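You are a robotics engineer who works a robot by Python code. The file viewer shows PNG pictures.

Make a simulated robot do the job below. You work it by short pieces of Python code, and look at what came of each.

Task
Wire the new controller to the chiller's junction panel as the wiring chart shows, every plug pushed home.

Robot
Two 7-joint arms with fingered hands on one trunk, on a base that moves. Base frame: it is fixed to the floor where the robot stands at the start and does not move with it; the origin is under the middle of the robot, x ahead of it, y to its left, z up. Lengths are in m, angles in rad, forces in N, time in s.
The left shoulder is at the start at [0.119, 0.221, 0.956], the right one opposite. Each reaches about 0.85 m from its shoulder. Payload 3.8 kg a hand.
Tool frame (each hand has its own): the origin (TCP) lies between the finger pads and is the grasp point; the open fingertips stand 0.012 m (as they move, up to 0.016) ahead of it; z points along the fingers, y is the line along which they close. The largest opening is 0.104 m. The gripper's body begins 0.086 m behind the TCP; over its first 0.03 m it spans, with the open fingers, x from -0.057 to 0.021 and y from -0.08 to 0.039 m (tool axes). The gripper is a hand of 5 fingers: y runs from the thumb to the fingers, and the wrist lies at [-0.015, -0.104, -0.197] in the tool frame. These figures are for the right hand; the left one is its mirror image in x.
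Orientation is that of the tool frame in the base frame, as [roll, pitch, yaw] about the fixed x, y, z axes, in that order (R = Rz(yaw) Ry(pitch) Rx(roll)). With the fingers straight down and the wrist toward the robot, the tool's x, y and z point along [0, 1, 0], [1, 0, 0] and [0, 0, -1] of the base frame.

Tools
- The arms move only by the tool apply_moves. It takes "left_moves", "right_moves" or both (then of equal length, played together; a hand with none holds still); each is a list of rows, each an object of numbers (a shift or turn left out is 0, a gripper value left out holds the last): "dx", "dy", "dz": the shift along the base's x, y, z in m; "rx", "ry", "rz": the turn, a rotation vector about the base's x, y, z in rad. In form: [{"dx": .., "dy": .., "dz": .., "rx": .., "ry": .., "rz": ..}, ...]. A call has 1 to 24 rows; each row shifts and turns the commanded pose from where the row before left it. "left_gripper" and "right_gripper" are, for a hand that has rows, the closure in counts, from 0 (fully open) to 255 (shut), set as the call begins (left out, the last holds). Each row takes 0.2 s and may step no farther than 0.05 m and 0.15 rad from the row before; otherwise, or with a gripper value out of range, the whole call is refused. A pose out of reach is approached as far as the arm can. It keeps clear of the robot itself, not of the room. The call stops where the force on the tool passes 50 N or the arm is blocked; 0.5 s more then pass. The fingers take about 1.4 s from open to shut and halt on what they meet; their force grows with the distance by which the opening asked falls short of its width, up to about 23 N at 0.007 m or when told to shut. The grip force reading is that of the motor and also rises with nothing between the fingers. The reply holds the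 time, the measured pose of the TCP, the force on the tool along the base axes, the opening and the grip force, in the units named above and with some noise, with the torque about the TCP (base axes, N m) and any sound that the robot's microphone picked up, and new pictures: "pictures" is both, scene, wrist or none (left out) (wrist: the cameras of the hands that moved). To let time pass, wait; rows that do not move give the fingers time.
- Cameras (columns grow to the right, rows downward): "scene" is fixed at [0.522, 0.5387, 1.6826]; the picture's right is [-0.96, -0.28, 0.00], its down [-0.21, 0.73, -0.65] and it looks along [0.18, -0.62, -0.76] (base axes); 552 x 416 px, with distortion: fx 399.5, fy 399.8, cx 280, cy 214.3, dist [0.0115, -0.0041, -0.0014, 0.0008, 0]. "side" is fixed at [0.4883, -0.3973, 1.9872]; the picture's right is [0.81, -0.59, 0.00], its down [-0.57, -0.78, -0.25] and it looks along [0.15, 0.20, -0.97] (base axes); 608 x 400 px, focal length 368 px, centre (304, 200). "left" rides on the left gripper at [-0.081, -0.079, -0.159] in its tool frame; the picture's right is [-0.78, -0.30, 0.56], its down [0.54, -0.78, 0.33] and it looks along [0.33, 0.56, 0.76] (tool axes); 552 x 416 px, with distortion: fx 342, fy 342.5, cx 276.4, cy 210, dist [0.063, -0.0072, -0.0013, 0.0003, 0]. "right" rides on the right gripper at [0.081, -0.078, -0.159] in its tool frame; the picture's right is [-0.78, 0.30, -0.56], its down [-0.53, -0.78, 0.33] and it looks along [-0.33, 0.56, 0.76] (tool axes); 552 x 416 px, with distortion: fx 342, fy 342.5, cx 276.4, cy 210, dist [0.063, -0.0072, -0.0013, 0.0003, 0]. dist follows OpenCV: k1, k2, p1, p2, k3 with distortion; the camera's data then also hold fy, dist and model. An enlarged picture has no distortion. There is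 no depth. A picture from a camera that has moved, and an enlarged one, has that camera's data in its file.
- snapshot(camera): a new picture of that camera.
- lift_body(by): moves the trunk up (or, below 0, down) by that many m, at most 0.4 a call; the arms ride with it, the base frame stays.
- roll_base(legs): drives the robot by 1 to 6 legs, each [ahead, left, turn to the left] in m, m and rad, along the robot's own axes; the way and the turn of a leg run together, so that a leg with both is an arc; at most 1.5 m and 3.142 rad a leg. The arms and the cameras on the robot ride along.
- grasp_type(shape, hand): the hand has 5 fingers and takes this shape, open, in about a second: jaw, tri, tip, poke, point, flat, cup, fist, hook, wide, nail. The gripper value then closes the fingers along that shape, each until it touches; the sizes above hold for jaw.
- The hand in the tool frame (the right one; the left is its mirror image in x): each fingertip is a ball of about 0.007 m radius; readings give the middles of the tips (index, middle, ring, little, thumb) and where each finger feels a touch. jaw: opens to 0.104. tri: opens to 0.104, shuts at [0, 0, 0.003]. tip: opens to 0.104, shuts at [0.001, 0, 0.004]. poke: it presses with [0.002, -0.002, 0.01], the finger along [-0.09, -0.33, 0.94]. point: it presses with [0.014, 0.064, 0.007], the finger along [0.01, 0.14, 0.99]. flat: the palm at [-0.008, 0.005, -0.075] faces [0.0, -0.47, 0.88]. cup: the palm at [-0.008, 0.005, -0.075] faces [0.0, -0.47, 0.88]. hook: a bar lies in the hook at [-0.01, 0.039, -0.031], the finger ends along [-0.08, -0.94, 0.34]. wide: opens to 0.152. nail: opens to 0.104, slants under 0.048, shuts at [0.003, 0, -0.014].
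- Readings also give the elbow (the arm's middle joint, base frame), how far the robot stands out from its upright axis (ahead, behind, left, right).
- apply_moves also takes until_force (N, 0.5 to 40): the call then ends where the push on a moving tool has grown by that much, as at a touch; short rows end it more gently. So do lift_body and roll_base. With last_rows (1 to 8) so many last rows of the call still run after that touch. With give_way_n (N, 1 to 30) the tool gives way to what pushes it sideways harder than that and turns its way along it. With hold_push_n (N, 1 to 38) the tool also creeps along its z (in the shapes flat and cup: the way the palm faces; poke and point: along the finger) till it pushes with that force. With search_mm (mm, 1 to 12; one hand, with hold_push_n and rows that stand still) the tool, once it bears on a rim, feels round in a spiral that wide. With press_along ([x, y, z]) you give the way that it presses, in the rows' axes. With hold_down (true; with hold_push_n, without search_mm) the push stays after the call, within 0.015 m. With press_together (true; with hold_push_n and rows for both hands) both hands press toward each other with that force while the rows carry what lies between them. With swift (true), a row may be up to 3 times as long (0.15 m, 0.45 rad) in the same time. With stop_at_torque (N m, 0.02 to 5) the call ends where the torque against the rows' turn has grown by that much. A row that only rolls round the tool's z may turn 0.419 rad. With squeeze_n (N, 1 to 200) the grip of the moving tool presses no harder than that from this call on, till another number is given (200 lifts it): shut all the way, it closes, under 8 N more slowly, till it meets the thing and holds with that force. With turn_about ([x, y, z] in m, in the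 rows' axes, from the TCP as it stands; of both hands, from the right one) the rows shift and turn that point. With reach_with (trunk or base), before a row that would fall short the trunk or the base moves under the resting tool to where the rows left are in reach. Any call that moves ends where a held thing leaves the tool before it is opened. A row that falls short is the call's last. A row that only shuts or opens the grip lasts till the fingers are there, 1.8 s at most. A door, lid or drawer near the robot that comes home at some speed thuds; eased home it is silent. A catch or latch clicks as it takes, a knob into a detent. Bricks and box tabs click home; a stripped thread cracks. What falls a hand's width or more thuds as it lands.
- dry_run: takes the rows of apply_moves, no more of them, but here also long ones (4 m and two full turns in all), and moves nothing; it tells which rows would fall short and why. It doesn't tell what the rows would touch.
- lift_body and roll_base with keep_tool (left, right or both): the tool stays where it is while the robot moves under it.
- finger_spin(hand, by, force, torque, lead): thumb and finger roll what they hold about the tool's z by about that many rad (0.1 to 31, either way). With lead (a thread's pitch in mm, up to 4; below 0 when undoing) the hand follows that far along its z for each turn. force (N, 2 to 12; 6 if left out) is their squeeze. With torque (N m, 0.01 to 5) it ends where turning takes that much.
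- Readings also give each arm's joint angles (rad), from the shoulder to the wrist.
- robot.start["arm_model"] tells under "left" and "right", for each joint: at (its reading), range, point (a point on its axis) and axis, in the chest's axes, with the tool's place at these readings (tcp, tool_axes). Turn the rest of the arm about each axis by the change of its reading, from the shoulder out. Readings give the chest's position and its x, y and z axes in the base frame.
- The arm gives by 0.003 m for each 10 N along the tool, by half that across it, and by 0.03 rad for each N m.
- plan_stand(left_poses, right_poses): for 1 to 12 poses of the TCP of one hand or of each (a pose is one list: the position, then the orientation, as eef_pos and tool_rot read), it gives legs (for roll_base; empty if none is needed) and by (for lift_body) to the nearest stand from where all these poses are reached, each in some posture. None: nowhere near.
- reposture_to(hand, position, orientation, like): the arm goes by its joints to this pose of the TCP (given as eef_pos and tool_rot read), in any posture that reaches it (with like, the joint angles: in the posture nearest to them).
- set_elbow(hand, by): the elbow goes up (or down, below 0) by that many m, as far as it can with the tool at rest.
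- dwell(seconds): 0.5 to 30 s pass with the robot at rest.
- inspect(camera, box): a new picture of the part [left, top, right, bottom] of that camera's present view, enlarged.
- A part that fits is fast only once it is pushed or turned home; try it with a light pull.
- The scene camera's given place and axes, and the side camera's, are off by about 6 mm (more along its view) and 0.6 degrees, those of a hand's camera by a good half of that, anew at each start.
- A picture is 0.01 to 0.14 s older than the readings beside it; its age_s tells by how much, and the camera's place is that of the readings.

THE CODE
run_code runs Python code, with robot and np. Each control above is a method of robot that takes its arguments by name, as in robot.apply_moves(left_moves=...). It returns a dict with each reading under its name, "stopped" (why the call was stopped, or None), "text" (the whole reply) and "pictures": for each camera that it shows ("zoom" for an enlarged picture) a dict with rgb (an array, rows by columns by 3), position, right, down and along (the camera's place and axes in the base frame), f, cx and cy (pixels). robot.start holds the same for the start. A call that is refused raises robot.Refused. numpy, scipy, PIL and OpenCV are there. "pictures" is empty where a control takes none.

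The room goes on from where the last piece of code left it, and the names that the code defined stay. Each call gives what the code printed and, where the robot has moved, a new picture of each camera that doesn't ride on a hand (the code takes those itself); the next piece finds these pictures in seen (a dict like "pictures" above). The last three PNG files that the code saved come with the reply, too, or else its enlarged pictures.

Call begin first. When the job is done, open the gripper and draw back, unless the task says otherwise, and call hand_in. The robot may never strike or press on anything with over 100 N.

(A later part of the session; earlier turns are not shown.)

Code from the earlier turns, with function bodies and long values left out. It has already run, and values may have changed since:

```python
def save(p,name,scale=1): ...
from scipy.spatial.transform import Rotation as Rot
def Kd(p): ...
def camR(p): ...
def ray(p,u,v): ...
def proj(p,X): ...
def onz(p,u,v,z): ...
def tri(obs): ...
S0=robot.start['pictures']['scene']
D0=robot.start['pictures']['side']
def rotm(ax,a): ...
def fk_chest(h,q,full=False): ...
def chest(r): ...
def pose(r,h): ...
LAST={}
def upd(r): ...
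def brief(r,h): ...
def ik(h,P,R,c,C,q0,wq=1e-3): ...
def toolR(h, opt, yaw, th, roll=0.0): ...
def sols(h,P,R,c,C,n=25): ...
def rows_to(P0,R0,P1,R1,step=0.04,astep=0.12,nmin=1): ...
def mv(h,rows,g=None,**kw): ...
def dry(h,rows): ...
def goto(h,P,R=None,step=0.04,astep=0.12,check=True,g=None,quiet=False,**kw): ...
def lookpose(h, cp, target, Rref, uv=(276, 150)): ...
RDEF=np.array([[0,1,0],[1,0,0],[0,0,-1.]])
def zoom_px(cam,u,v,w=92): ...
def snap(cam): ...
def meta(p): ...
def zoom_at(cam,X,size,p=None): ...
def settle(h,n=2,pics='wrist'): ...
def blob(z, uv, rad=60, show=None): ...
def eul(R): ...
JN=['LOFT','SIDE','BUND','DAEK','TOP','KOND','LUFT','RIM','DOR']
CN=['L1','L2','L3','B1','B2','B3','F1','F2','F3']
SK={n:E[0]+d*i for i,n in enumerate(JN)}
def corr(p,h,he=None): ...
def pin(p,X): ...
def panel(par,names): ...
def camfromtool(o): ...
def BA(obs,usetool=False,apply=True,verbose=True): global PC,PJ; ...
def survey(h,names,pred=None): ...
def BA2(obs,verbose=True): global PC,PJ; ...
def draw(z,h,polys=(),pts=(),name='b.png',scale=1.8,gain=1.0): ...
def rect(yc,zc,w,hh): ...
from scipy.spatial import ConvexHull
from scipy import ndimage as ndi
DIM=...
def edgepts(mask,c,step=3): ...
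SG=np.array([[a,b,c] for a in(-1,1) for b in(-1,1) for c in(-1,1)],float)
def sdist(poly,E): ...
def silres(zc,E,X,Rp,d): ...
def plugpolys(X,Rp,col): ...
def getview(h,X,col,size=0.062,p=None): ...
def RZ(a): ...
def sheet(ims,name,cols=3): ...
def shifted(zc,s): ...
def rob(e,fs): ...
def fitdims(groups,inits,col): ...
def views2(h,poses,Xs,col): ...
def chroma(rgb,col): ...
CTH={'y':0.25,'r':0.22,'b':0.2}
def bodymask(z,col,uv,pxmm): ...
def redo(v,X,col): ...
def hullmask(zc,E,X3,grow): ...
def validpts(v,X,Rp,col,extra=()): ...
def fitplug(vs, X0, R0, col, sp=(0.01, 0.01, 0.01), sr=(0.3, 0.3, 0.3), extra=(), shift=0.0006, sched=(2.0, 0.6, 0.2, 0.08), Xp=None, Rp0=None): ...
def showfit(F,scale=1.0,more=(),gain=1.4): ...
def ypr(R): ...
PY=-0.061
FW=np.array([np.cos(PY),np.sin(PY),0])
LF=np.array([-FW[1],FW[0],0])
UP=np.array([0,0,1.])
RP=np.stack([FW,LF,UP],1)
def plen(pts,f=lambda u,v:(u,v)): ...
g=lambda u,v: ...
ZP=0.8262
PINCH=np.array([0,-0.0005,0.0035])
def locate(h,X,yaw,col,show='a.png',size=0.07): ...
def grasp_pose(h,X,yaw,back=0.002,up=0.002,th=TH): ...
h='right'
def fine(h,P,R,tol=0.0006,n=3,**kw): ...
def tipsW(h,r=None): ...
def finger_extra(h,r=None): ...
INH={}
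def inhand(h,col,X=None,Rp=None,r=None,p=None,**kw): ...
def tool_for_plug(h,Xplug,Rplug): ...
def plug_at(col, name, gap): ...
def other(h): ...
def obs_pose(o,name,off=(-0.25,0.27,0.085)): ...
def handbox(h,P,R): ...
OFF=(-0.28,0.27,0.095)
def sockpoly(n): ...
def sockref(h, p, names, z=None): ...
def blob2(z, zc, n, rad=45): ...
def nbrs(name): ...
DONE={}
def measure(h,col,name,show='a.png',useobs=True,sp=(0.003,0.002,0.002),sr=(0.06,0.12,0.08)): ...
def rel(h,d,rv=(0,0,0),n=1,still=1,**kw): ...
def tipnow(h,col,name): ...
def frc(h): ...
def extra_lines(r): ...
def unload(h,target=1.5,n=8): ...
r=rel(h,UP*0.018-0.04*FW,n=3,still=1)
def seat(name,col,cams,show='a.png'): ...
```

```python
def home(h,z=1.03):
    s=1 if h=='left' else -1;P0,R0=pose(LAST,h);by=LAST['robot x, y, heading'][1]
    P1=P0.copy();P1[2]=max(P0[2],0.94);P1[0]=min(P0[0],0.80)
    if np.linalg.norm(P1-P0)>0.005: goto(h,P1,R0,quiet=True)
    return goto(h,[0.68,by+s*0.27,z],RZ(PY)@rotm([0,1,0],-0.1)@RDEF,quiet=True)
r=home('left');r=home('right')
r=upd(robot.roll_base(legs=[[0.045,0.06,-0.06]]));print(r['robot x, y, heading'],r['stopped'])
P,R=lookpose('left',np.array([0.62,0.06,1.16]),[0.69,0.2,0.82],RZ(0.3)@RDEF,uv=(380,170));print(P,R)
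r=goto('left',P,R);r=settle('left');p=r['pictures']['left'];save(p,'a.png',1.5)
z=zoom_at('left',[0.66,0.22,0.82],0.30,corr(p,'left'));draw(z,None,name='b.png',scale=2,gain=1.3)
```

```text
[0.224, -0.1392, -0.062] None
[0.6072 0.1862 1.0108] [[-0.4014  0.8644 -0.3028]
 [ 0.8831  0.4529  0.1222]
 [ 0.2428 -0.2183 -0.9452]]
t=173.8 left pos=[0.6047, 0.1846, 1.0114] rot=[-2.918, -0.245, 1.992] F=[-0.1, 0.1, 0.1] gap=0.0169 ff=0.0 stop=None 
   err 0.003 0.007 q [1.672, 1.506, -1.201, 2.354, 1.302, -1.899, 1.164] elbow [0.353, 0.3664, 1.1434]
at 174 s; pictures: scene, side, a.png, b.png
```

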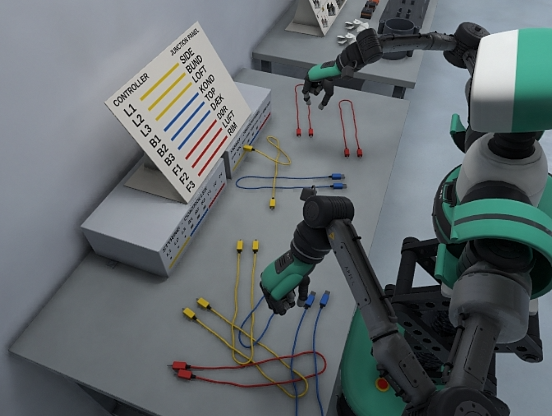

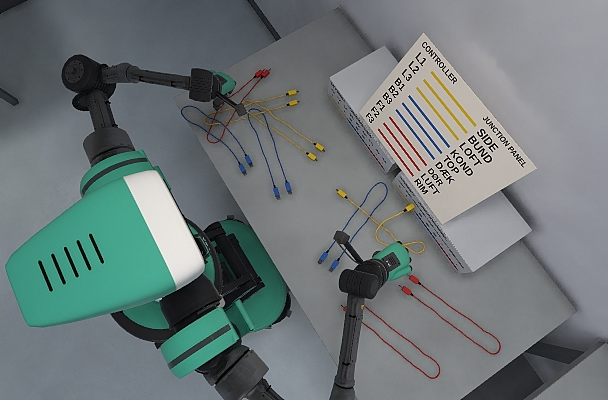

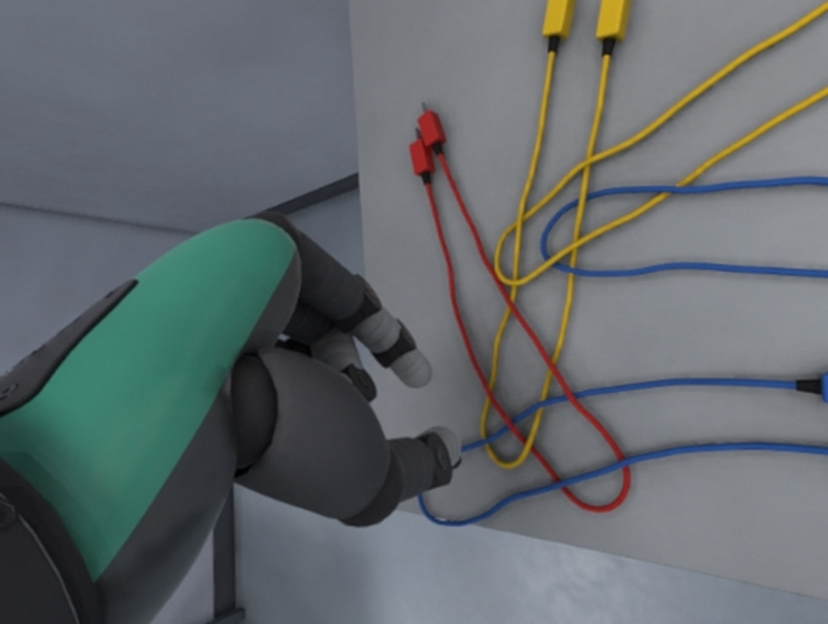

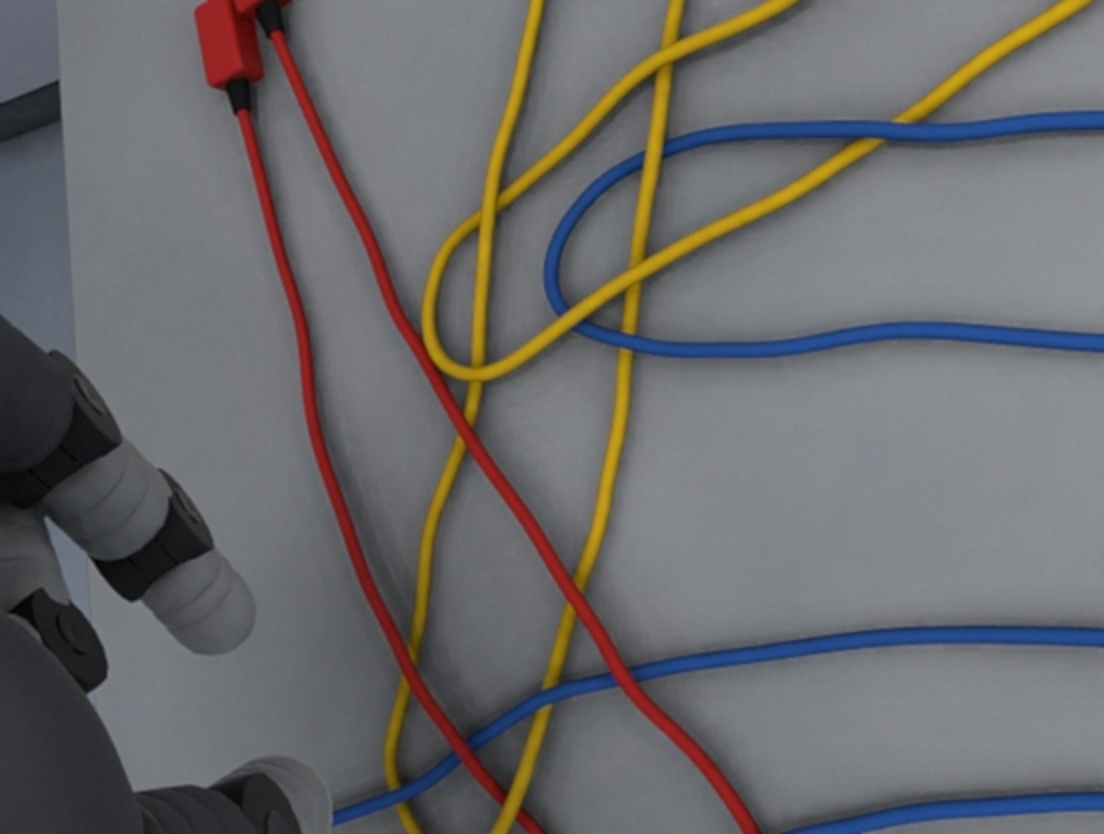

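```python
TH=0.45;ZG=0.8332
def track_edges(v,X,Rp,col,wmm):
    zc=shifted(v['zc'],v.get('sh',np.zeros(3)));d=DIM[col]
    if 'c' not in v: v['c']=np.clip(chroma(v['z']['rgb'],col),-0.05,2*CTH[col])*100
    c=v['c'];half=np.array([d['L'],d['W'],d['H']])/2-d['r'];uv,dep=pin(zc,X+(SG*half)@Rp.T);poly=uv[ConvexHull(uv).vertices];s=zc['f']/dep.mean();rp=d['r']*s
    S=[];N=[];m=len(poly)
    for i in range(m):
        a,b,c2=poly[i],poly[(i+1)%m],poly[(i+2)%m];L=np.linalg.norm(b-a);t=(b-a)/L;n=np.array([t[1],-t[0]])
        for q in np.arange(0,L,3.0): S.append(a+t*q+n*rp);N.append(n)
        t2=(c2-b)/np.linalg.norm(c2-b);a0=np.arctan2(n[1],n[0]);da=(np.arctan2(-t2[0],t2[1])-a0)%(2*np.pi)
        for q in np.arange(0,da,3.0/rp): nn=np.array([np.cos(a0+q),np.sin(a0+q)]);S.append(b+nn*rp);N.append(nn)
    S=np.array(S);N=np.array(N);w=wmm*s/1000;ss=np.arange(-w-5,w+5.01,0.5);Q=S[:,None]+ss[None,:,None]*N[:,None];H,W=c.shape
    ok=(Q[...,0].min(1)>0)&(Q[...,0].max(1)<W-1)&(Q[...,1].min(1)>0)&(Q[...,1].max(1)<H-1)
    pr=ndi.map_coordinates(c,[Q[...,1],Q[...,0]],order=1,mode='nearest');E=[];th=CTH[col]*100
    for k in np.where(ok)[0]:
        p_=pr[k];idx=np.where((p_[10:-11]>th)&(p_[11:-10]<=th))[0]+10
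        idx=[i for i in idx if p_[i-8:i-3].min()>th and p_[i+4:i+9].max()<th]
        if not idx: continue
        i=min(idx,key=lambda i:abs(ss[i]));seg=p_[i-9:i+11];hi=seg[:4].mean();lo=seg[-4:].mean()
        if hi-lo<10: continue
        E.append(S[k]+N[k]*(ss[i-9]-0.25+np.clip((seg-lo)/(hi-lo),0,1).sum()*0.5))
    v['E']=np.array(E).reshape(-1,2)
def trackfit(vs,X,Rp,col,ex=(),**kw):
    F=None;Xc,Rc=X,Rp
    for w,sched in[(3.0,(1.5,0.5)),(1.5,(0.5,0.2)),(0.8,(0.2,0.08))]:
        for v in vs: track_edges(v,Xc,Rc,col,w)
        keep=[i for i,v in enumerate(vs) if len(v['E'])>12]
        F=fitplug([vs[i] for i in keep],X,Rp,col,extra=[ex[i] for i in keep] if len(ex) else (),sched=sched,Xp=Xc,Rp0=Rc,**kw);Xc,Rc=F['X'],F['R']
    return F
def rawview(cam,X,size=0.062,p=None):
    p=p or snap(cam);z=zoom_at(cam,X,size,corr(p,cam));return dict(h=cam,z=z,zc=corr(z,cam))
LASTSH={}
def measure(h,col,name,show='a.png',useobs=True,sp=(0.003,0.002,0.002),sr=(0.06,0.12,0.08),ref=True):
    o=other(h);r=mv(h,[{},{}],pictures='wrist');ph=r['pictures'][h];P,R=pose(r,h);X=P+R@INH[h][0];Rp=R@INH[h][1]
    vs=[];ex=[];good=True;msg=''
    for cam in([o,h] if useobs else [h]):
        p=ph if cam==h else snap(cam)
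        v=rawview(cam,X+0.004*Rp[:,0],p=p);s,info=sockref(cam,p,nbrs(name)) if ref else (None,[])
        if s is None: good=False;s=LASTSH.get(cam,np.zeros(3))
        else: LASTSH[cam]=s
        msg+=f' {cam} sh {(s*1000).round(1)} n={len(info)}'
        v['zc']=shifted(v['zc'],s);vs.append(v);fe=finger_extra(h,r)
        ex.append([fe[1],(fe[0][0][:6],0.0075)] if cam==h else [fe[1]])
    F=trackfit(vs,X,Rp,col,ex,sp=sp,sr=sr,shift=0.00025 if good else 0.0006)
    F['P'],F['Rt']=P,R;INH[h]=(R.T@(F['X']-P),R.T@F['R'])
    tip=F['X']+F['R'][:,0]*(DIM[col]['L']/2+DIM[col]['Lp']);F['tip']=RP.T@(tip-SK[name]);F['ang']=ypr(RP.T@F['R'])
    print('  tip mm',(F['tip']*1000).round(2),'ypr',np.degrees(F['ang']).round(1),F['inl'],'inh',(INH[h][0]*1000).round(1),msg)
    if show: sheet(showfit(F,1.1,more=[(sockpoly(n),'red') for n in nbrs(name)]),show)
    return F
def grasp_pose(h,X,yaw,back=0.003,th=None):
    R=toolR(h,'A',yaw,TH if th is None else th);f=np.array([np.cos(yaw),np.sin(yaw),0]);P=np.array([X[0],X[1],ZP])-back*f-R@PINCH;P[2]=ZG;return P,R
def hover(h,X,yaw,col,g=192,th=None,show='a.png'):
    mv(h,[{}],g=g);P,R=grasp_pose(h,X,yaw,th=th);Ph=P+[0,0,0.04]-0.025*np.array([np.cos(yaw),np.sin(yaw),0])
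    P0,R0=pose(LAST,h)
    if np.linalg.norm((P0-Ph)[:2])>0.05: goto(h,[Ph[0],Ph[1],max(0.93,min(P0[2],0.96))],R,quiet=True)
    goto(h,Ph,R,step=0.025,quiet=True);return locate(h,X,yaw,col,show=show)
def touch(h): return [l for l in LAST['text'].split('\n') if l.startswith(h+'_touch')]
def pick(h,F,back=0.003,th=None,lift=0.05,show='b.png',dz=0):
    col=F['col'];P,R=grasp_pose(h,F['X'],ypr(F['R'])[0],back,th);P=P+[0,0,dz]
    goto(h,P+[0,0,0.016],R,step=0.015,quiet=True);e=fine(h,P+[0,0,0.016],R,n=2)
    r=goto(h,P+[0,0,0.001],R,step=0.004,until_force=4,quiet=True);r=mv(h,[{},{}])
    e=pose(LAST,h)[0]-P;print(' down err',(e*1000).round(1),r[h+'_contact_force'],touch(h))
    if e[2]>0.004 and r[h+'_contact_force'][2]>2: raise RuntimeError('blocked on the way down')
    d=-e.copy()
    if touch(h): d[2]=0.0008 if r[h+'_contact_force'][2]>2 else 0
    if np.linalg.norm(d)>0.0009: r=rel(h,d,still=1)
    r=mv(h,[{}],g=255);r=mv(h,[{},{}]);print(' closed',r[h+'_finger_gap'],r[h+'_finger_force'],r[h+'_contact_force'],touch(h))
    P,R=pose(r,h);t=np.array(r[h+'_fingertips']);Xt=R.T@(F['X']-P);Xt[1]=(t[0,1]+t[4,1])/2+0.0005
    INH[h]=(Xt,R.T@RZ(ypr(F['R'])[0]))
    r=mv(h,[dict(dz=0.005)]*4+[dict(dz=(lift-0.02)/3)]*3+[{}],pictures='wrist');brief(r,h)
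    P,R=pose(r,h);X=P+R@INH[h][0];Rp=R@INH[h][1];v=rawview(h,X+0.004*Rp[:,0],p=r['pictures'][h]);fe=finger_extra(h,r)
    F2=trackfit([v],X,Rp,col,[[fe[1],(fe[0][0][:6],0.0075)]],sp=(0.003,0.001,0.001),sr=(0.05,0.05,0.1))
    INH[h]=(R.T@(F2['X']-P),R.T@F2['R']);print(' in hand',(INH[h][0]*1000).round(1),np.degrees(ypr(F2['R'])).round(1),F2['inl'])
    if show: showfit(F2,1.0)[0].save(show)
    return F2
print([onz(D0,*uv,ZP)-[0.0,0.0,0] for uv in[(319,147),(312,156)]])
h='left';F=hover(h,[0.812,-0.035],-1.3,'y')
```

```text
[array([ 0.8129, -0.0387,  0.8262]), array([ 0.7745, -0.0508,  0.8262])]
plug [ 0.8037 -0.0399  0.8267] ypr [-1.2998  0.0037 -0.0155] [(191, 191)]
at 180 s; pictures: scene, side, a.png
```

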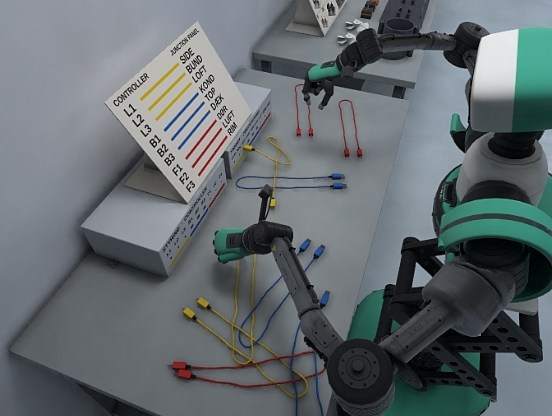

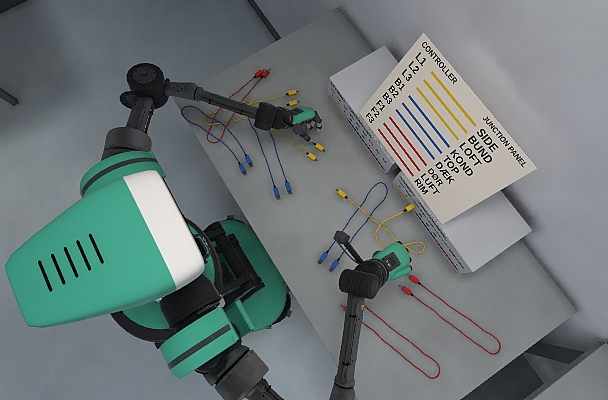

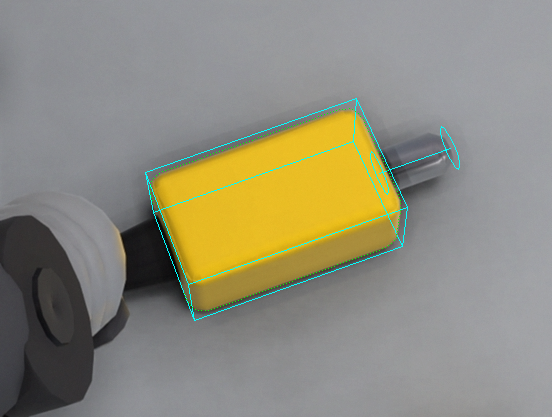

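```python
F2=pick(h,F)
def carry(h,col,name,gap=0.045,zc=0.91,step=0.02,uf=None,via=()):
    P,R=tool_for_plug(h,plug_at(col,name,gap),RP);P0,R0=pose(LAST,h);kw={} if uf is None else dict(until_force=uf)
    if P0[2]<zc-0.005: r=goto(h,[P0[0],P0[1],zc],R0,step=step,quiet=True,**kw)
    for Pv,Rv in via:
        r=goto(h,Pv,Rv,step=step,astep=0.09,quiet=True,**kw)
        if r['stopped']: raise RuntimeError(r['stopped'])
    r=goto(h,[P[0]-0.015,P[1],zc],R,step=step,astep=0.09,quiet=True,**kw)
    if r['stopped']: raise RuntimeError(r['stopped'])
    r=goto(h,P-0.012*FW,R,step=0.012,quiet=True,**kw);r=goto(h,P,R,step=0.005,quiet=True);brief(LAST,h)
def observe(o,name,off=None):
    Po,Ro=obs_pose(o,name,off or OFF);s=1 if o=='left' else -1
    goto(o,Po+[-0.03,0.04*s,0.04],Ro,quiet=True);goto(o,Po,Ro,step=0.02,quiet=True)
carry(h,'y','L1');observe('right','L1');LASTSH.clear()
F=measure(h,'y','L1')
```

```text
down err [-1.7  1.3  2. ] [-0.9, -0.3, -0.7] []
 closed 0.008 23.2 [-0.1, -0.9, 0.2] ['left_touch: [[-0.0016, 0.006, 0.0041], -, -, -, [-0.0001, -0.0082, 0.0026]]']
t=188.2 left pos=[0.8022, -0.0365, 0.8823] rot=[-3.139, 0.455, 1.839] F=[0.3, 0.2, -0.7] gap=0.0081 ff=23.2 stop=None ['left_touch: [[-0.0013, 0.007, 0.0041], -, -, -, [-0.0002, -0.0085, 0.0033]]']
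 in hand [0.2 0.4 7.3] [-77.3   0.3  -0.4] [(90, 90)]
t=195.8 left pos=[0.8697, 0.0758, 0.8768] rot=[-3.139, 0.459, 3.123] F=[0.6, -0.2, 0.1] gap=0.008 ff=23.3 stop=None ['left_touch: [[-0.0011, 0.0068, 0.0039], -, -, -, [-0.0003, -0.0078, 0.0036]]']
  tip mm [-45.44  -1.36   1.2 ] ypr [ 1.7  0.5 -3.4] [(62, 69), (91, 91)] inh [-1.2 -0.2  6.6]  right sh [-0.7  0.7 -0.5] n=2 left sh [0.7 1.3 0.1] n=2
at 201 s; pictures: scene, side, b.png, a.png
```

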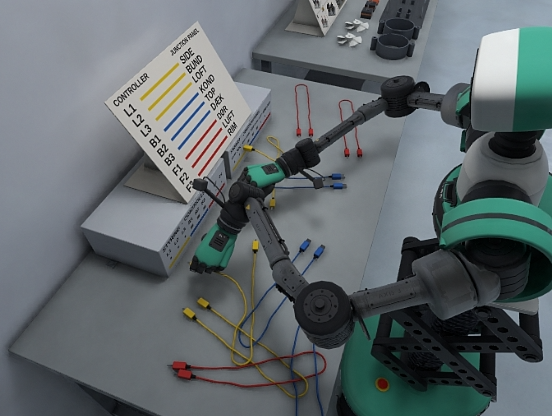

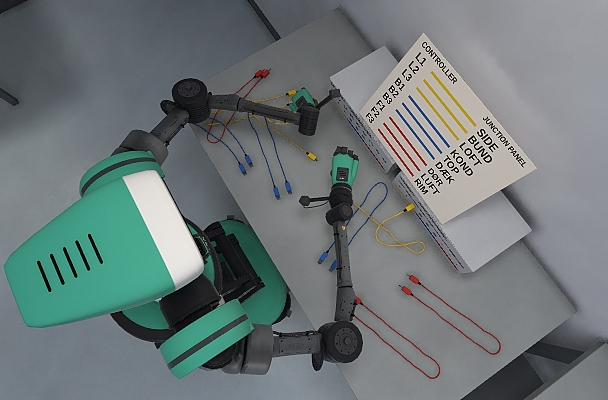

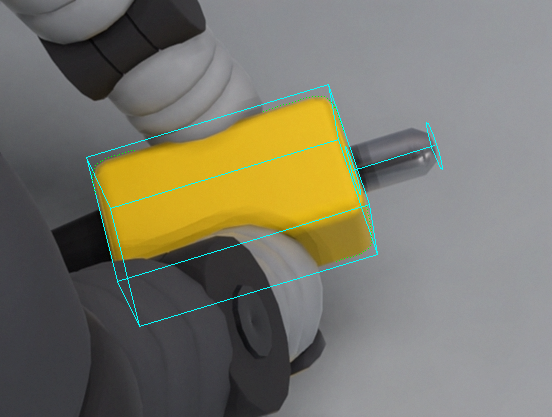

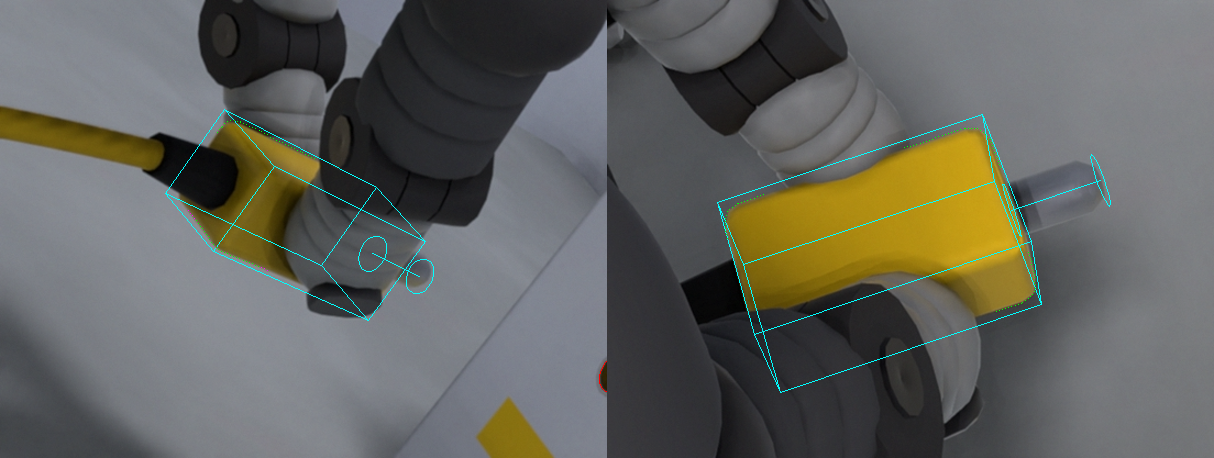

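```python
def correct(h,F,name,gap,rot=True,**kw):
    col=F['col'];Rw=RP if col=='b' else RP@rotm([1,0,0],F['ang'][2] if abs(F['ang'][2])>1e-6 else 1e-6)
    dR=Rw@F['R'].T if rot else np.eye(3);tip=SK[name]+RP@F['tip'];Pn=SK[name]-gap*FW+dR@(F['P']-tip);d=Pn-F['P']
    rv=Rot.from_matrix(dR).as_rotvec();n=max(1,int(np.ceil(np.linalg.norm(d)/0.007)),int(np.ceil(np.linalg.norm(rv)/0.04)))
    return rel(h,d,rv,n=n,still=1,**kw)
def approach(h,F,name,show='a.png',tol=0.0006):
    col=F['col']
    if np.abs(F['ang'][:2]).max()>0.035 or(col=='b' and abs(F['ang'][2])>0.025):
        correct(h,F,name,0.03);F=measure(h,col,name,show=None)
    correct(h,F,name,0.012,rot=np.abs(F['ang'][:2]).max()>0.015 or col=='b',until_force=5);F=measure(h,col,name,show=None)
    for i,gap in enumerate((0.005,0.003,0.002)):
        correct(h,F,name,gap,rot=False,until_force=4);F=measure(h,col,name,show=show)
        if np.linalg.norm(F['tip'][1:])<tol: break
    return F
def push(h,F,name,fmax=20):
    col=F['col'];Lp=DIM[col]['Lp']*1000
    if np.linalg.norm(F['tip'][1:])>0.0004: rel(h,RP@np.array([0.0005,-0.8*F['tip'][1],-0.8*F['tip'][2]]),still=1)
    snapd=False;log=[]
    for i in range(26):
        r=rel(h,0.002*FW,n=2,still=2,until_force=8);t=tipnow(h,col,name)[0];f=frc(h);ex=extra_lines(r)
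        log.append(f"{t[0]:.1f}:{-f[0]:.0f}"+(f"({f[1]:.0f},{f[2]:.0f})" if np.abs(f[1:]).max()>2.5 else '')+(' '+str(ex) if ex else ''))
        if any('heard' in e for e in ex): snapd=True;break
        if f[0]<-fmax or (t[0]<3.5 and f[0]<-6) or (r['stopped'] and 'left the tool' in r['stopped']): break
    if snapd and frc(h)[0]>-10:
        r=rel(h,0.0015*FW,n=2,still=2,until_force=6);log.append(f"+{tipnow(h,col,name)[0][0]:.1f}:{-frc(h)[0]:.0f}")
    print('push',' | '.join(log),'grip',LAST[h+'_finger_gap'],LAST[h+'_finger_force']);return snapd
def unload(h,target=1.5,n=10):
    fs=[]
    for i in range(n):
        f=frc(h)[0]
        if f>target-0.5: break
        r=rel(h,-FW*min(0.003,max(0.0008,(target-f)*0.0003)),still=2);fs.append(round(float(frc(h)[0]),1))
        if extra_lines(r): print(extra_lines(r))
    print(' unload',fs,frc(h).round(1))
def release(h,name,col,lead,g=204,show='b.png'):
    unload(h);r=mv(h,[{}],g=g);r=mv(h,[{}]);print(' open',r[h+'_finger_gap'],frc(h).round(1),touch(h),extra_lines(r))
    r=rel(h,[0,0,0.014],n=4,still=0,until_force=5)
    if r['stopped']: brief(r,h);raise RuntimeError('snag')
    r=rel(h,UP*0.018-0.035*FW,n=3,still=1);DONE[name]=lead
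    return seat(name,col,[other(h),h],show=show)
F=approach(h,F,'L1')
ok=push(h,F,'L1')
```

```text
tip mm [-11.33   0.23   0.84] ypr [ 1.  -0.6 -3.6] [(63, 67), (90, 90)] inh [-0.4  0.6  7. ]  right sh [-0.7  0.6 -0.5] n=2 left sh [1.1 0.4 0.4] n=2
  tip mm [-4.96  0.29  0.08] ypr [ 1.  -0.7 -3.9] [(64, 67), (89, 89)] inh [ 0.1 -0.3  6.4]  right sh [-0.6  0.6 -0.5] n=2 left sh [1.1 1.3 0.5] n=1
push -5.1:1 | -1.8:1 | 0.2:-1 | 1.2:2 | 2.3:4 | 4.9:5 | 5.0:8 | 6.6:9 | 6.8:11(3,1) | 9.2:10 ['heard: snap'] | +9.5:13 grip 0.0076 22.7
at 216 s; pictures: scene, side, a.png
```

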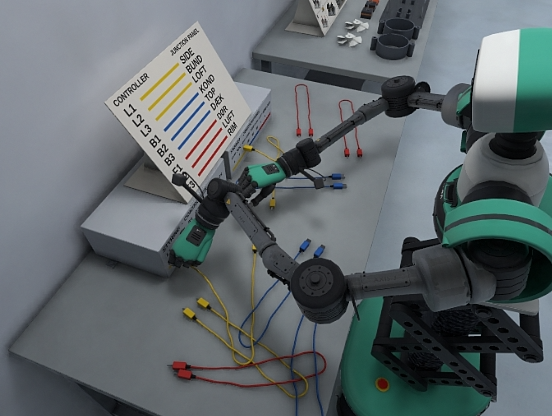

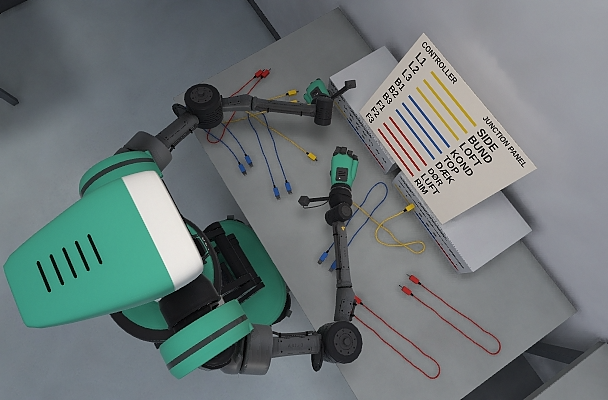

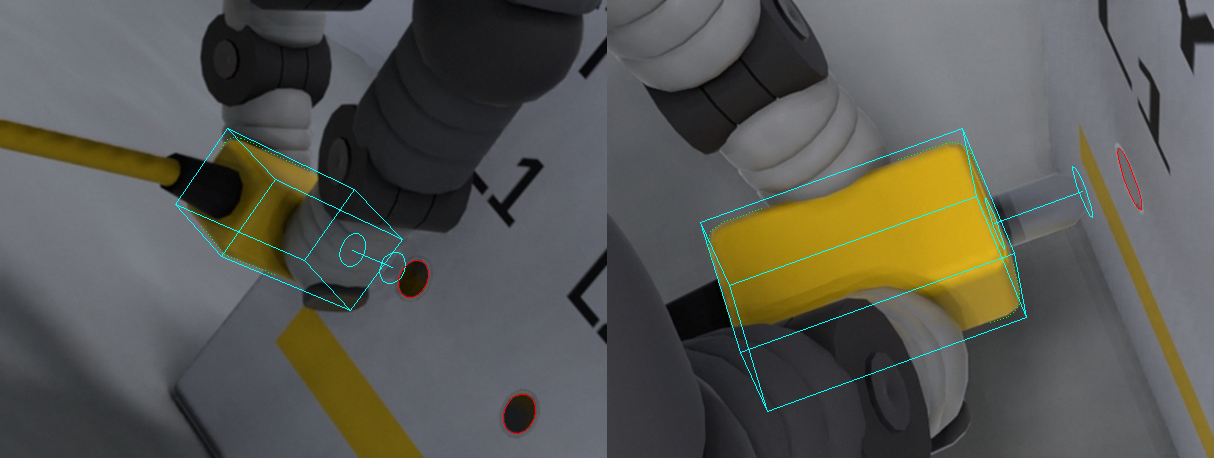

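```python
Fs=release(h,'L1','y','Y2')
r=home('right');r=home('left')
```

```text
unload [-8.2, -1.2, -0.6, 0.7, 0.8, 2.7] [ 2.7  4.  -1. ]
 open 0.0232 [ 0.6 -0.4  0.2] [] []
seat L1 off (fwd,left,up) mm [ 0.54 -0.65 -0.05] ang [ 2.7  0.4 -4.1] [(99, 106), (208, 218)]
at 233 s; pictures: scene, side, b.png
```

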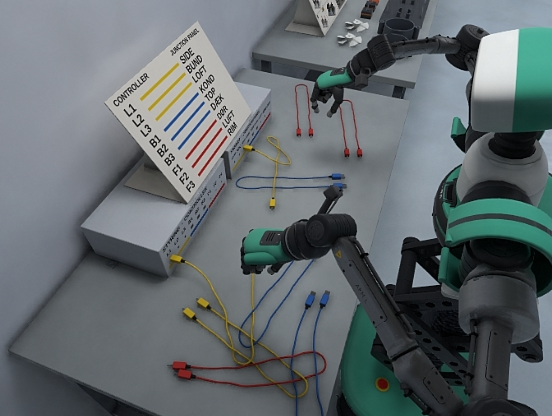

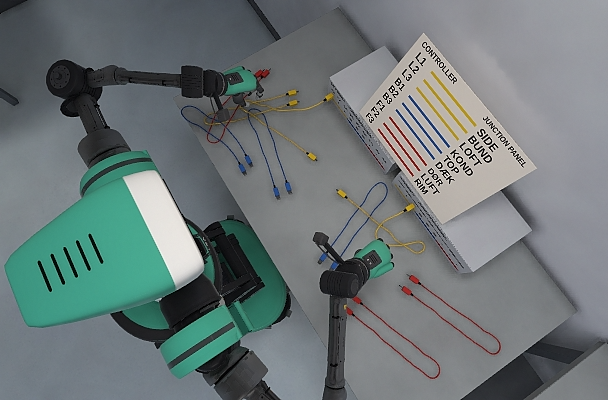

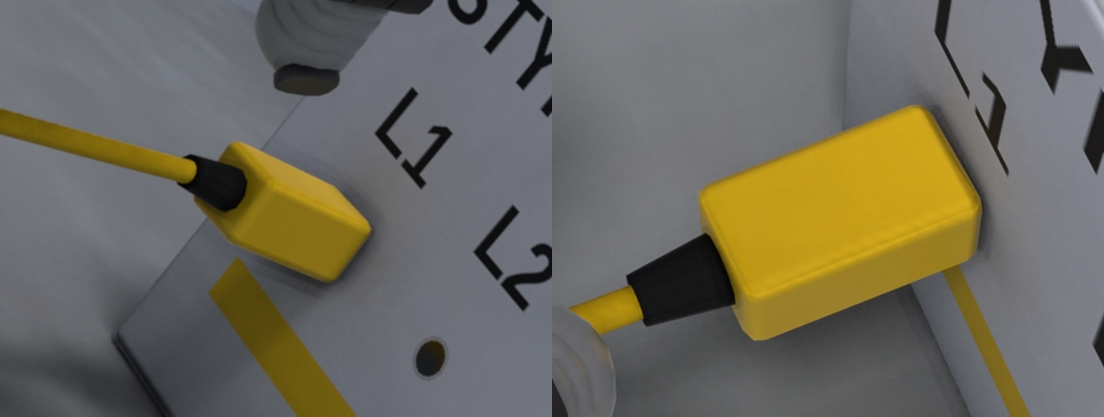

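```python
pc=corr(p,'left')
for uv in[(225,615),(245,612),(222,490),(120,580)]:
    o,w=ray(pc,uv[0]/1.5,uv[1]/1.5);print(uv,[ (o+w*(zz-o[2])/w[2]).round(3) for zz in(0,0.3,0.6)])
for uv in[(343,385),(350,330),(362,300)]:
    print(uv,[onz(S0,*uv,zz).round(3) for zz in(0.1,0.2,0.3)])
for uv in[(290,300),(270,262),(243,225)]:
    print(uv,[onz(D0,*uv,zz).round(3) for zz in(0.1,0.2,0.3)])
L0=corr(robot.start['pictures']['left'],'left')
for uv in[(612,512),(560,480),(520,500),(345,372)]:
    o,w=ray(L0,uv[0]/1.5,uv[1]/1.5);print(uv,[ (o+w*(zz-o[2])/w[2]).round(3) for zz in(0,0.3,0.6)])
save(snap('left'),'a.png',1.3)
```

```text
(225, 615) [array([-0.265,  2.247,  0.   ]), array([-0.038,  1.681,  0.3  ]), array([0.19 , 1.115, 0.6  ])]
(245, 612) [array([-0.225,  2.091,  0.   ]), array([-0.008,  1.565,  0.3  ]), array([0.209, 1.04 , 0.6  ])]
(222, 490) [array([0.233, 2.223, 0.   ]), array([0.332, 1.663, 0.3  ]), array([0.43 , 1.104, 0.6  ])]
(120, 580) [array([-0.288,  3.343,  0.   ]), array([-0.055,  2.494,  0.3  ]), array([0.179, 1.645, 0.6  ])]
(343, 385) [array([ 0.432, -0.006,  0.1  ]), array([0.438, 0.028, 0.2  ]), array([0.444, 0.063, 0.3  ])]
(350, 330) [array([ 0.445, -0.233,  0.1  ]), array([ 0.45 , -0.184,  0.2  ]), array([ 0.455, -0.136,  0.3  ])]
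(362, 300) [array([ 0.418, -0.386,  0.1  ]), array([ 0.425, -0.328,  0.2  ]), array([ 0.431, -0.269,  0.3  ])]
(290, 300) [array([ 0.415, -0.38 ,  0.1  ]), array([ 0.419, -0.381,  0.2  ]), array([ 0.423, -0.382,  0.3  ])]
(270, 262) [array([ 0.441, -0.169,  0.1  ]), array([ 0.444, -0.181,  0.2  ]), array([ 0.446, -0.193,  0.3  ])]
(243, 225) [array([0.436, 0.07 , 0.1  ]), array([0.439, 0.045, 0.2  ]), array([0.442, 0.021, 0.3  ])]
(612, 512) [array([0.556, 0.37 , 0.   ]), array([0.515, 0.304, 0.3  ]), array([0.474, 0.239, 0.6  ])]
(560, 480) [array([0.664, 0.447, 0.   ]), array([0.598, 0.364, 0.3  ]), array([0.532, 0.281, 0.6  ])]
(520, 500) [array([0.662, 0.563, 0.   ]), array([0.596, 0.453, 0.3  ]), array([0.531, 0.343, 0.6  ])]
(345, 372) [array([1.29 , 0.984, 0.   ]), array([1.079, 0.777, 0.3  ]), array([0.869, 0.57 , 0.6  ])]
at 233 s; pictures: a.png
```

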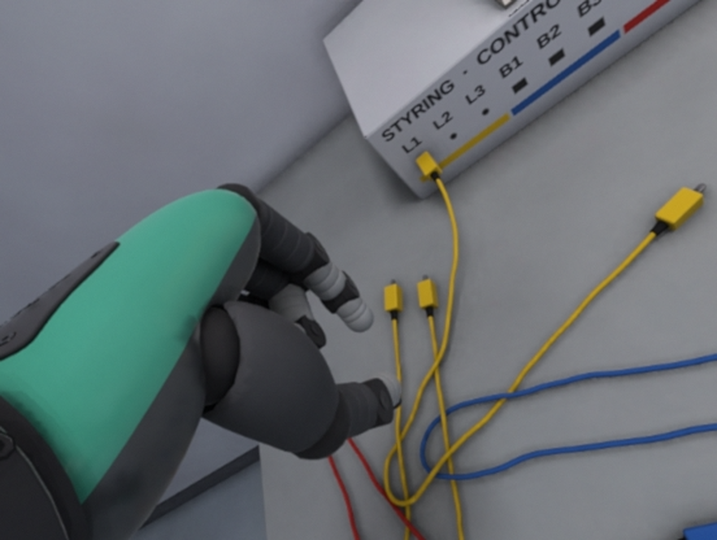

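```python
def drive_to(y):
    x0,y0,hd=LAST['robot x, y, heading'];xt=0.224+(y+0.139)*0.061;d=np.array([xt-x0,y-y0]);c_,s_=np.cos(hd),np.sin(hd)
    r=upd(robot.roll_base(legs=[[float(c_*d[0]+s_*d[1]),float(-s_*d[0]+c_*d[1]),float(PY-hd)]]));print('base',r['robot x, y, heading'],r['stopped'],extra_lines(r));return r
r=drive_to(0.15)
h='right';F=hover(h,[0.768,-0.211],1.8,'y')
```

```text
base [0.2399, 0.1485, -0.05] None []
plug [ 0.7674 -0.2114  0.8266] ypr [1.8001 0.0046 0.0117] [(189, 191)]
at 240 s; pictures: scene, side, a.png
```

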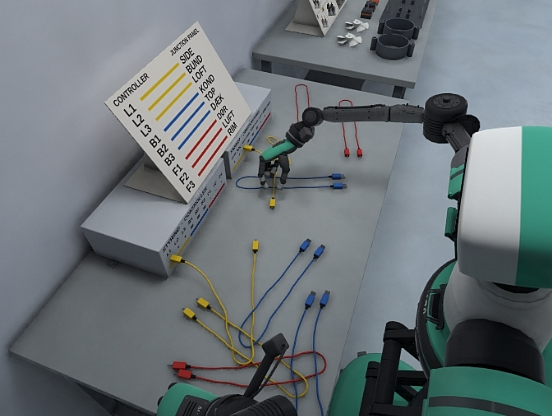

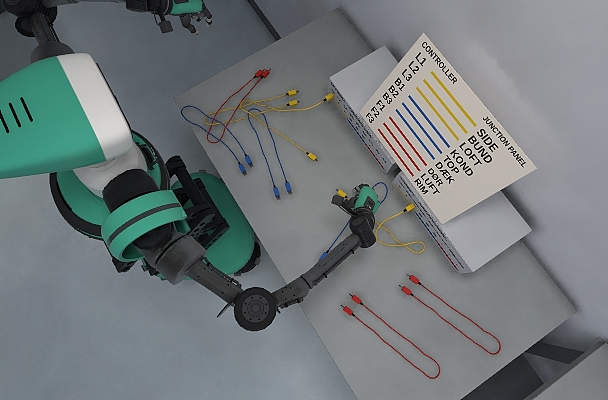

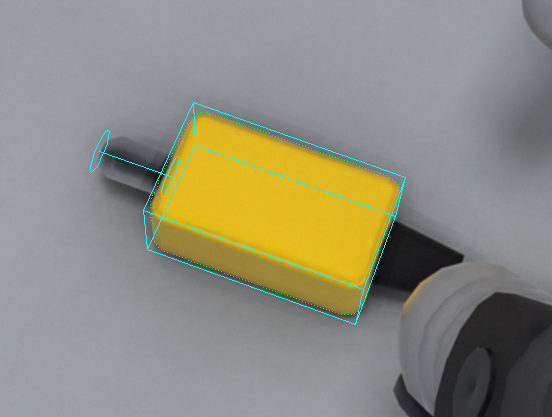

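```python
F2=pick(h,F,show=None)
P0,R0=pose(LAST,h);r=goto(h,[P0[0],P0[1],0.92],R0,step=0.02,quiet=True)
r=goto(h,[0.83,-0.07,0.925],toolR(h,'A',0.9,TH),step=0.015,astep=0.08)
z=zoom_px('scene',255,190,160);save(z,'a.png',1.5)
```

```text
down err [1.1 1.5 2.3] [-0.3, 0.4, 0.2] []
 closed 0.0092 9.8 [0.9, 0.7, 0.4] ['right_touch: [[0.0009, 0.0073, 0.0042], -, -, -, [0.0013, -0.0074, 0.0037]]']
t=248.6 right pos=[0.7694, -0.217, 0.8824] rot=[3.141, -0.451, 1.803] F=[0.3, 0.1, 0.3] gap=0.0091 ff=10.1 stop=None ['right_touch: [[0.0011, 0.0071, 0.0044], -, -, -, [0.0022, -0.008, 0.0027]]']
 in hand [3.9 0.1 7.5] [102.9   0.3   0.6] [(96, 96)]
t=253.3 right pos=[0.8308, -0.0695, 0.9254] rot=[-3.141, -0.45, 0.898] F=[0.2, -0.2, 0.0] gap=0.0091 ff=9.9 stop=None ['right_touch: [[0.0009, 0.0072, 0.0039], -, -, -, [0.0023, -0.0079, 0.0028]]']
   err 0.001 0.0018 q [1.616, 0.991, -1.564, 1.909, 0.785, -1.15, 1.869] elbow [0.4524, -0.3117, 1.1168]
at 254 s; pictures: scene, side, a.png
```

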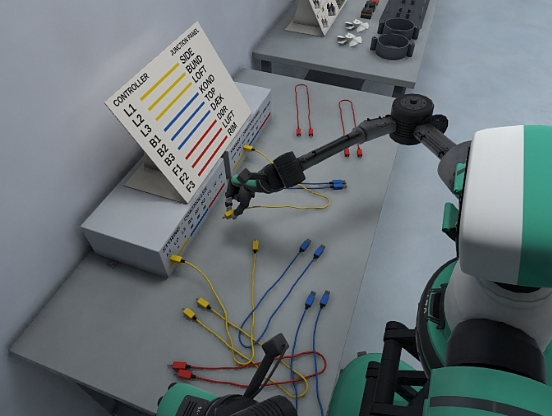

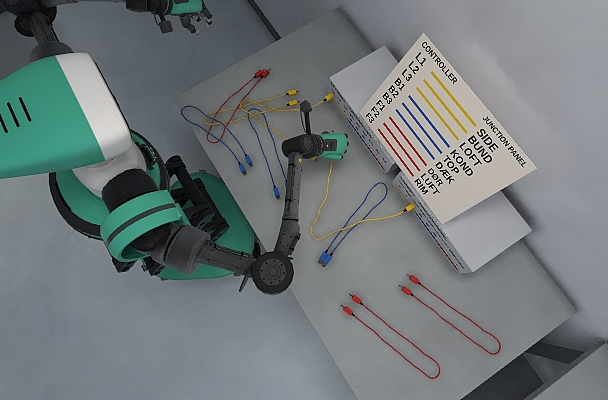

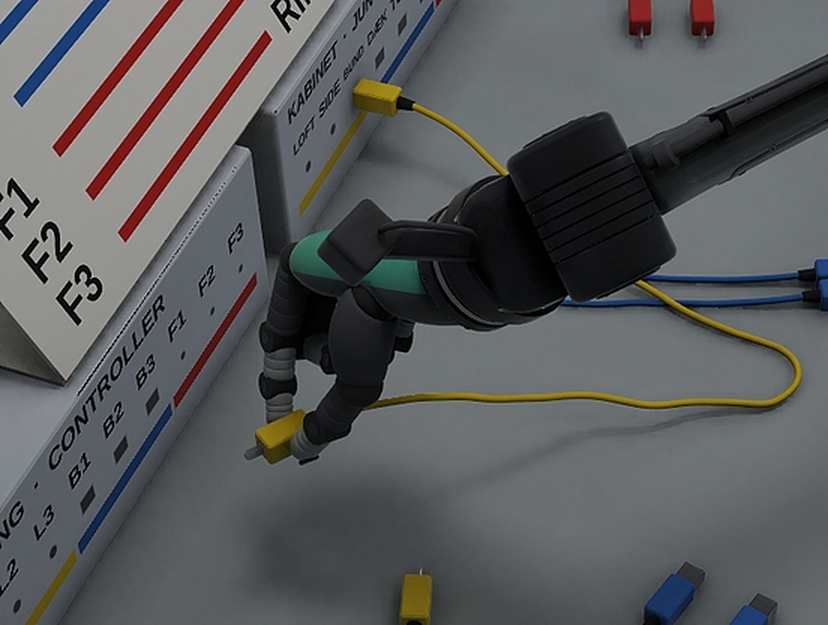

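```python
def insert(h,col,name,lead,g=204,**kw):
    carry(h,col,name,**kw);observe(other(h),name);LASTSH.clear()
    F=measure(h,col,name,show=None);F=approach(h,F,name)
    if np.linalg.norm(F['tip'][1:])>0.0012 or min(a/b for a,b in F['inl'])<0.6: print('NOT aligned');return False
    ok=push(h,F,name)
    if ok: release(h,name,col,lead,g=g)
    return ok
ok=insert(h,'y','L2','Y3',g=206,zc=0.92,step=0.015)
```

```text
t=258.7 right pos=[0.8659, 0.0421, 0.8758] rot=[3.13, -0.459, -0.046] F=[0.1, -0.4, 0.4] gap=0.01 ff=10.2 stop=None ['right_touch: [[0.0007, 0.0069, 0.0044], -, -, -, [0.001, -0.0081, 0.0032]]']
  tip mm [-45.18   0.41   0.31] ypr [-0.5  1.3 -0. ] [(36, 61), (124, 124)] inh [ 3.4 -0.7  7. ]  left sh [ 0.6  0.9 -1.2] n=2 right sh [-0.5  0.1 -0.2] n=2
  tip mm [-11.19   0.45   0.16] ypr [-0.2 -0.1  0.2] [(22, 42), (126, 126)] inh [ 3.4 -1.6  8. ]  left sh [ 0.5  0.9 -1.3] n=1 right sh [ 0.1 -0.8 -0. ] n=2
  tip mm [-4.91  0.32  0.8 ] ypr [ 1.  -2.3 -0.2] [(23, 27), (105, 129)] inh [ 2.9 -0.9  7.9]  left sh [ 0.6  0.9 -1.2] n=1 right sh [ 1.2  0.6 -0.6] n=2
  tip mm [-3.67  1.75  1.43] ypr [ 3.1 -5.  -0.6] [(20, 26), (119, 135)] inh [ 4.5 -0.8  7.1]  left sh [ 0.5  0.9 -1.3] n=1 right sh [ 0.6  0.2 -0. ] n=1
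  tip mm [-1.59 -0.73  0.39] ypr [ 3.3 -7.5 -0.8] [(17, 34), (116, 130)] inh [3.7 1.  8.8]  left sh [ 0.6  0.9 -1.2] n=1 right sh [ 0.5 -0.4  0.3] n=1
NOT aligned
at 269 s; pictures: scene, side, a.png
```

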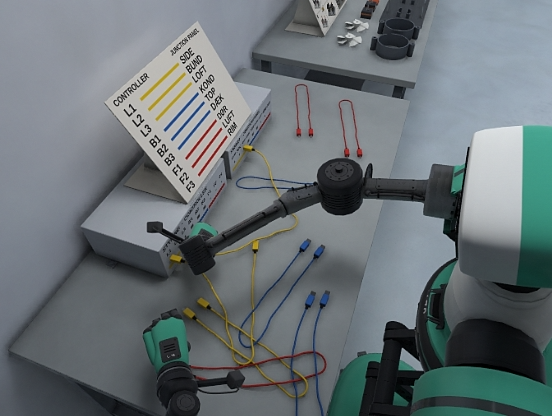

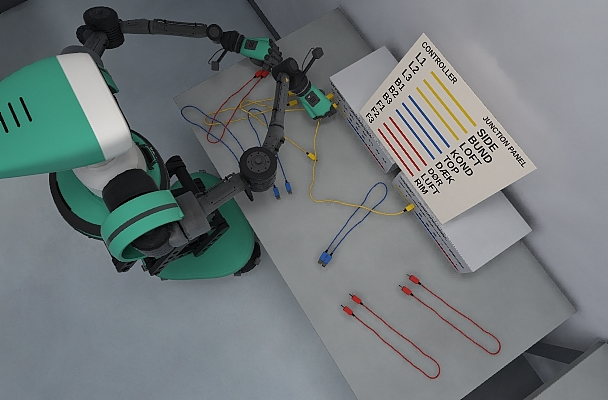

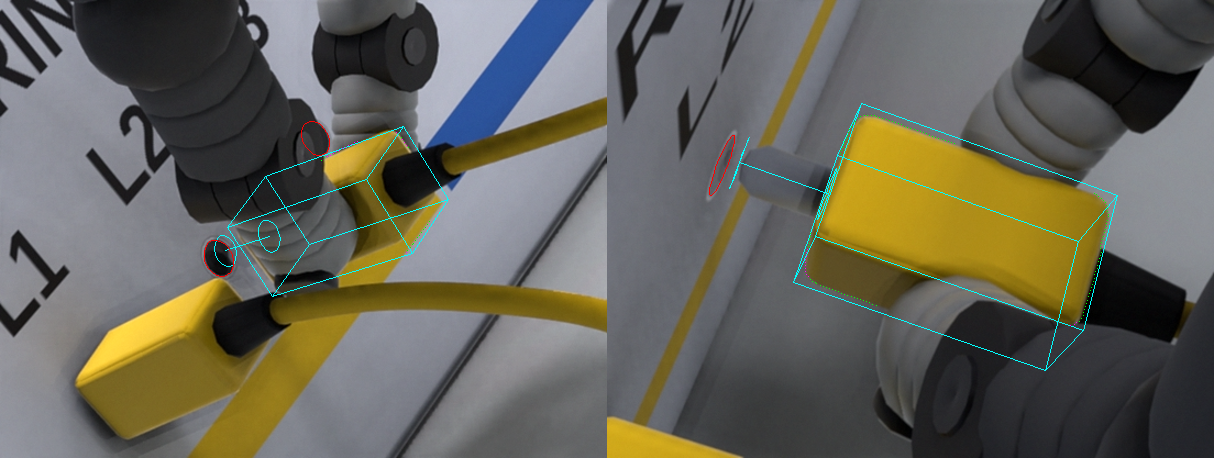

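```python
v=F['vs'][0];zc=v['zc']
def onface(zc,u,v_,n='L2'):
    a,w=ray(zc,u,v_);X=a+w*((SK[n]-a)@FW)/(w@FW);return RP.T@(X-SK[n])*1000
print([onface(zc,u/1.1,v_/1.1).round(1) for u,v_ in[(500,0),(565,20),(192,455),(275,455),(452,190)]])
def barmask(col):
    out=[];k='ybr'.index(col)
    for L in(CN,JN):
        a,b=SK[L[3*k]]+0.018*LF,SK[L[3*k+2]]-0.018*LF
        out.append((np.array([q+UP*dz for q in(a,b) for dz in(-0.0165,-0.0265)]),0.0006))
    return out
def nbmask(name,col):
    L=CN if name in CN else JN;i=L.index(name);out=[]
    for k in(i-1,i+1):
        if 0<=k<9 and L[k] in DONE:
            X=SK[L[k]]-0.014*FW;out.append((X+(SG*[0.014,0.0075,0.0072])@RP.T,0.001));out.append((X-0.035*FW+(SG*[0.025,0.004,0.005])@RP.T,0.001))
    return out
def measure(h,col,name,show='a.png',useobs=True,sp=(0.003,0.002,0.002),sr=(0.012,0.012,0.012),ref=True):
    o=other(h);r=mv(h,[{},{}],pictures='wrist');ph=r['pictures'][h];P,R=pose(r,h);X=P+R@INH[h][0];Rp=R@INH[h][1]
    vs=[];ex=[];good=True;msg=''
    for cam in([o,h] if useobs else [h]):
        p=ph if cam==h else snap(cam)
        v=rawview(cam,X+0.004*Rp[:,0],p=p);s,info=sockref(cam,p,nbrs(name)) if ref else (None,[])
        if s is None: good=False;s=LASTSH.get(cam,np.zeros(3))
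        else: LASTSH[cam]=s
        msg+=f' {cam} sh {(s*1000).round(1)} n={len(info)}'
        v['zc']=shifted(v['zc'],s);vs.append(v);fe=finger_extra(h,r)
        ex.append([fe[1],(fe[0][0][:6],0.0075)] if cam==h else [fe[1]]+barmask(col)+nbmask(name,col))
    F=trackfit(vs,X,Rp,col,ex,sp=sp,sr=sr,shift=0.00025 if good else 0.0006)
    F['P'],F['Rt']=P,R;INH[h]=(R.T@(F['X']-P),R.T@F['R'])
    tip=F['X']+F['R'][:,0]*(DIM[col]['L']/2+DIM[col]['Lp']);F['tip']=RP.T@(tip-SK[name]);F['ang']=ypr(RP.T@F['R'])
    print('  tip mm',(F['tip']*1000).round(2),'ypr',np.degrees(F['ang']).round(1),F['inl'],'inh',(INH[h][0]*1000).round(1),msg)
    if show: sheet(showfit(F,1.1,more=[(sockpoly(n),'red') for n in nbrs(name)]),show)
    return F
r=rel(h,-0.003*FW);P,R=pose(LAST,h);INH[h]=(np.array([0.0034,-0.001,0.0072]),R.T@RP)
F=measure(h,'y','L2',sr=(0.02,0.02,0.02))
```

```text
[array([   0. , -210.1, -307.7]), array([  -0. , -229.7, -294.5]), array([   -0. ,   -79.8, -1171.2]), array([    0. ,  -145.4, -1002.8]), array([   0. , -210.5, -456.3])]
  tip mm [-4.83 -2.79 -2.15] ypr [ 0.  -0.3  0.3] [(24, 29), (95, 95)] inh [ 2.8 -0.   6.7]  left sh [ 0.5  0.9 -1.2] n=1 right sh [ 0.4 -0.6  0.1] n=2
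at 270 s; pictures: scene, side, a.png
```

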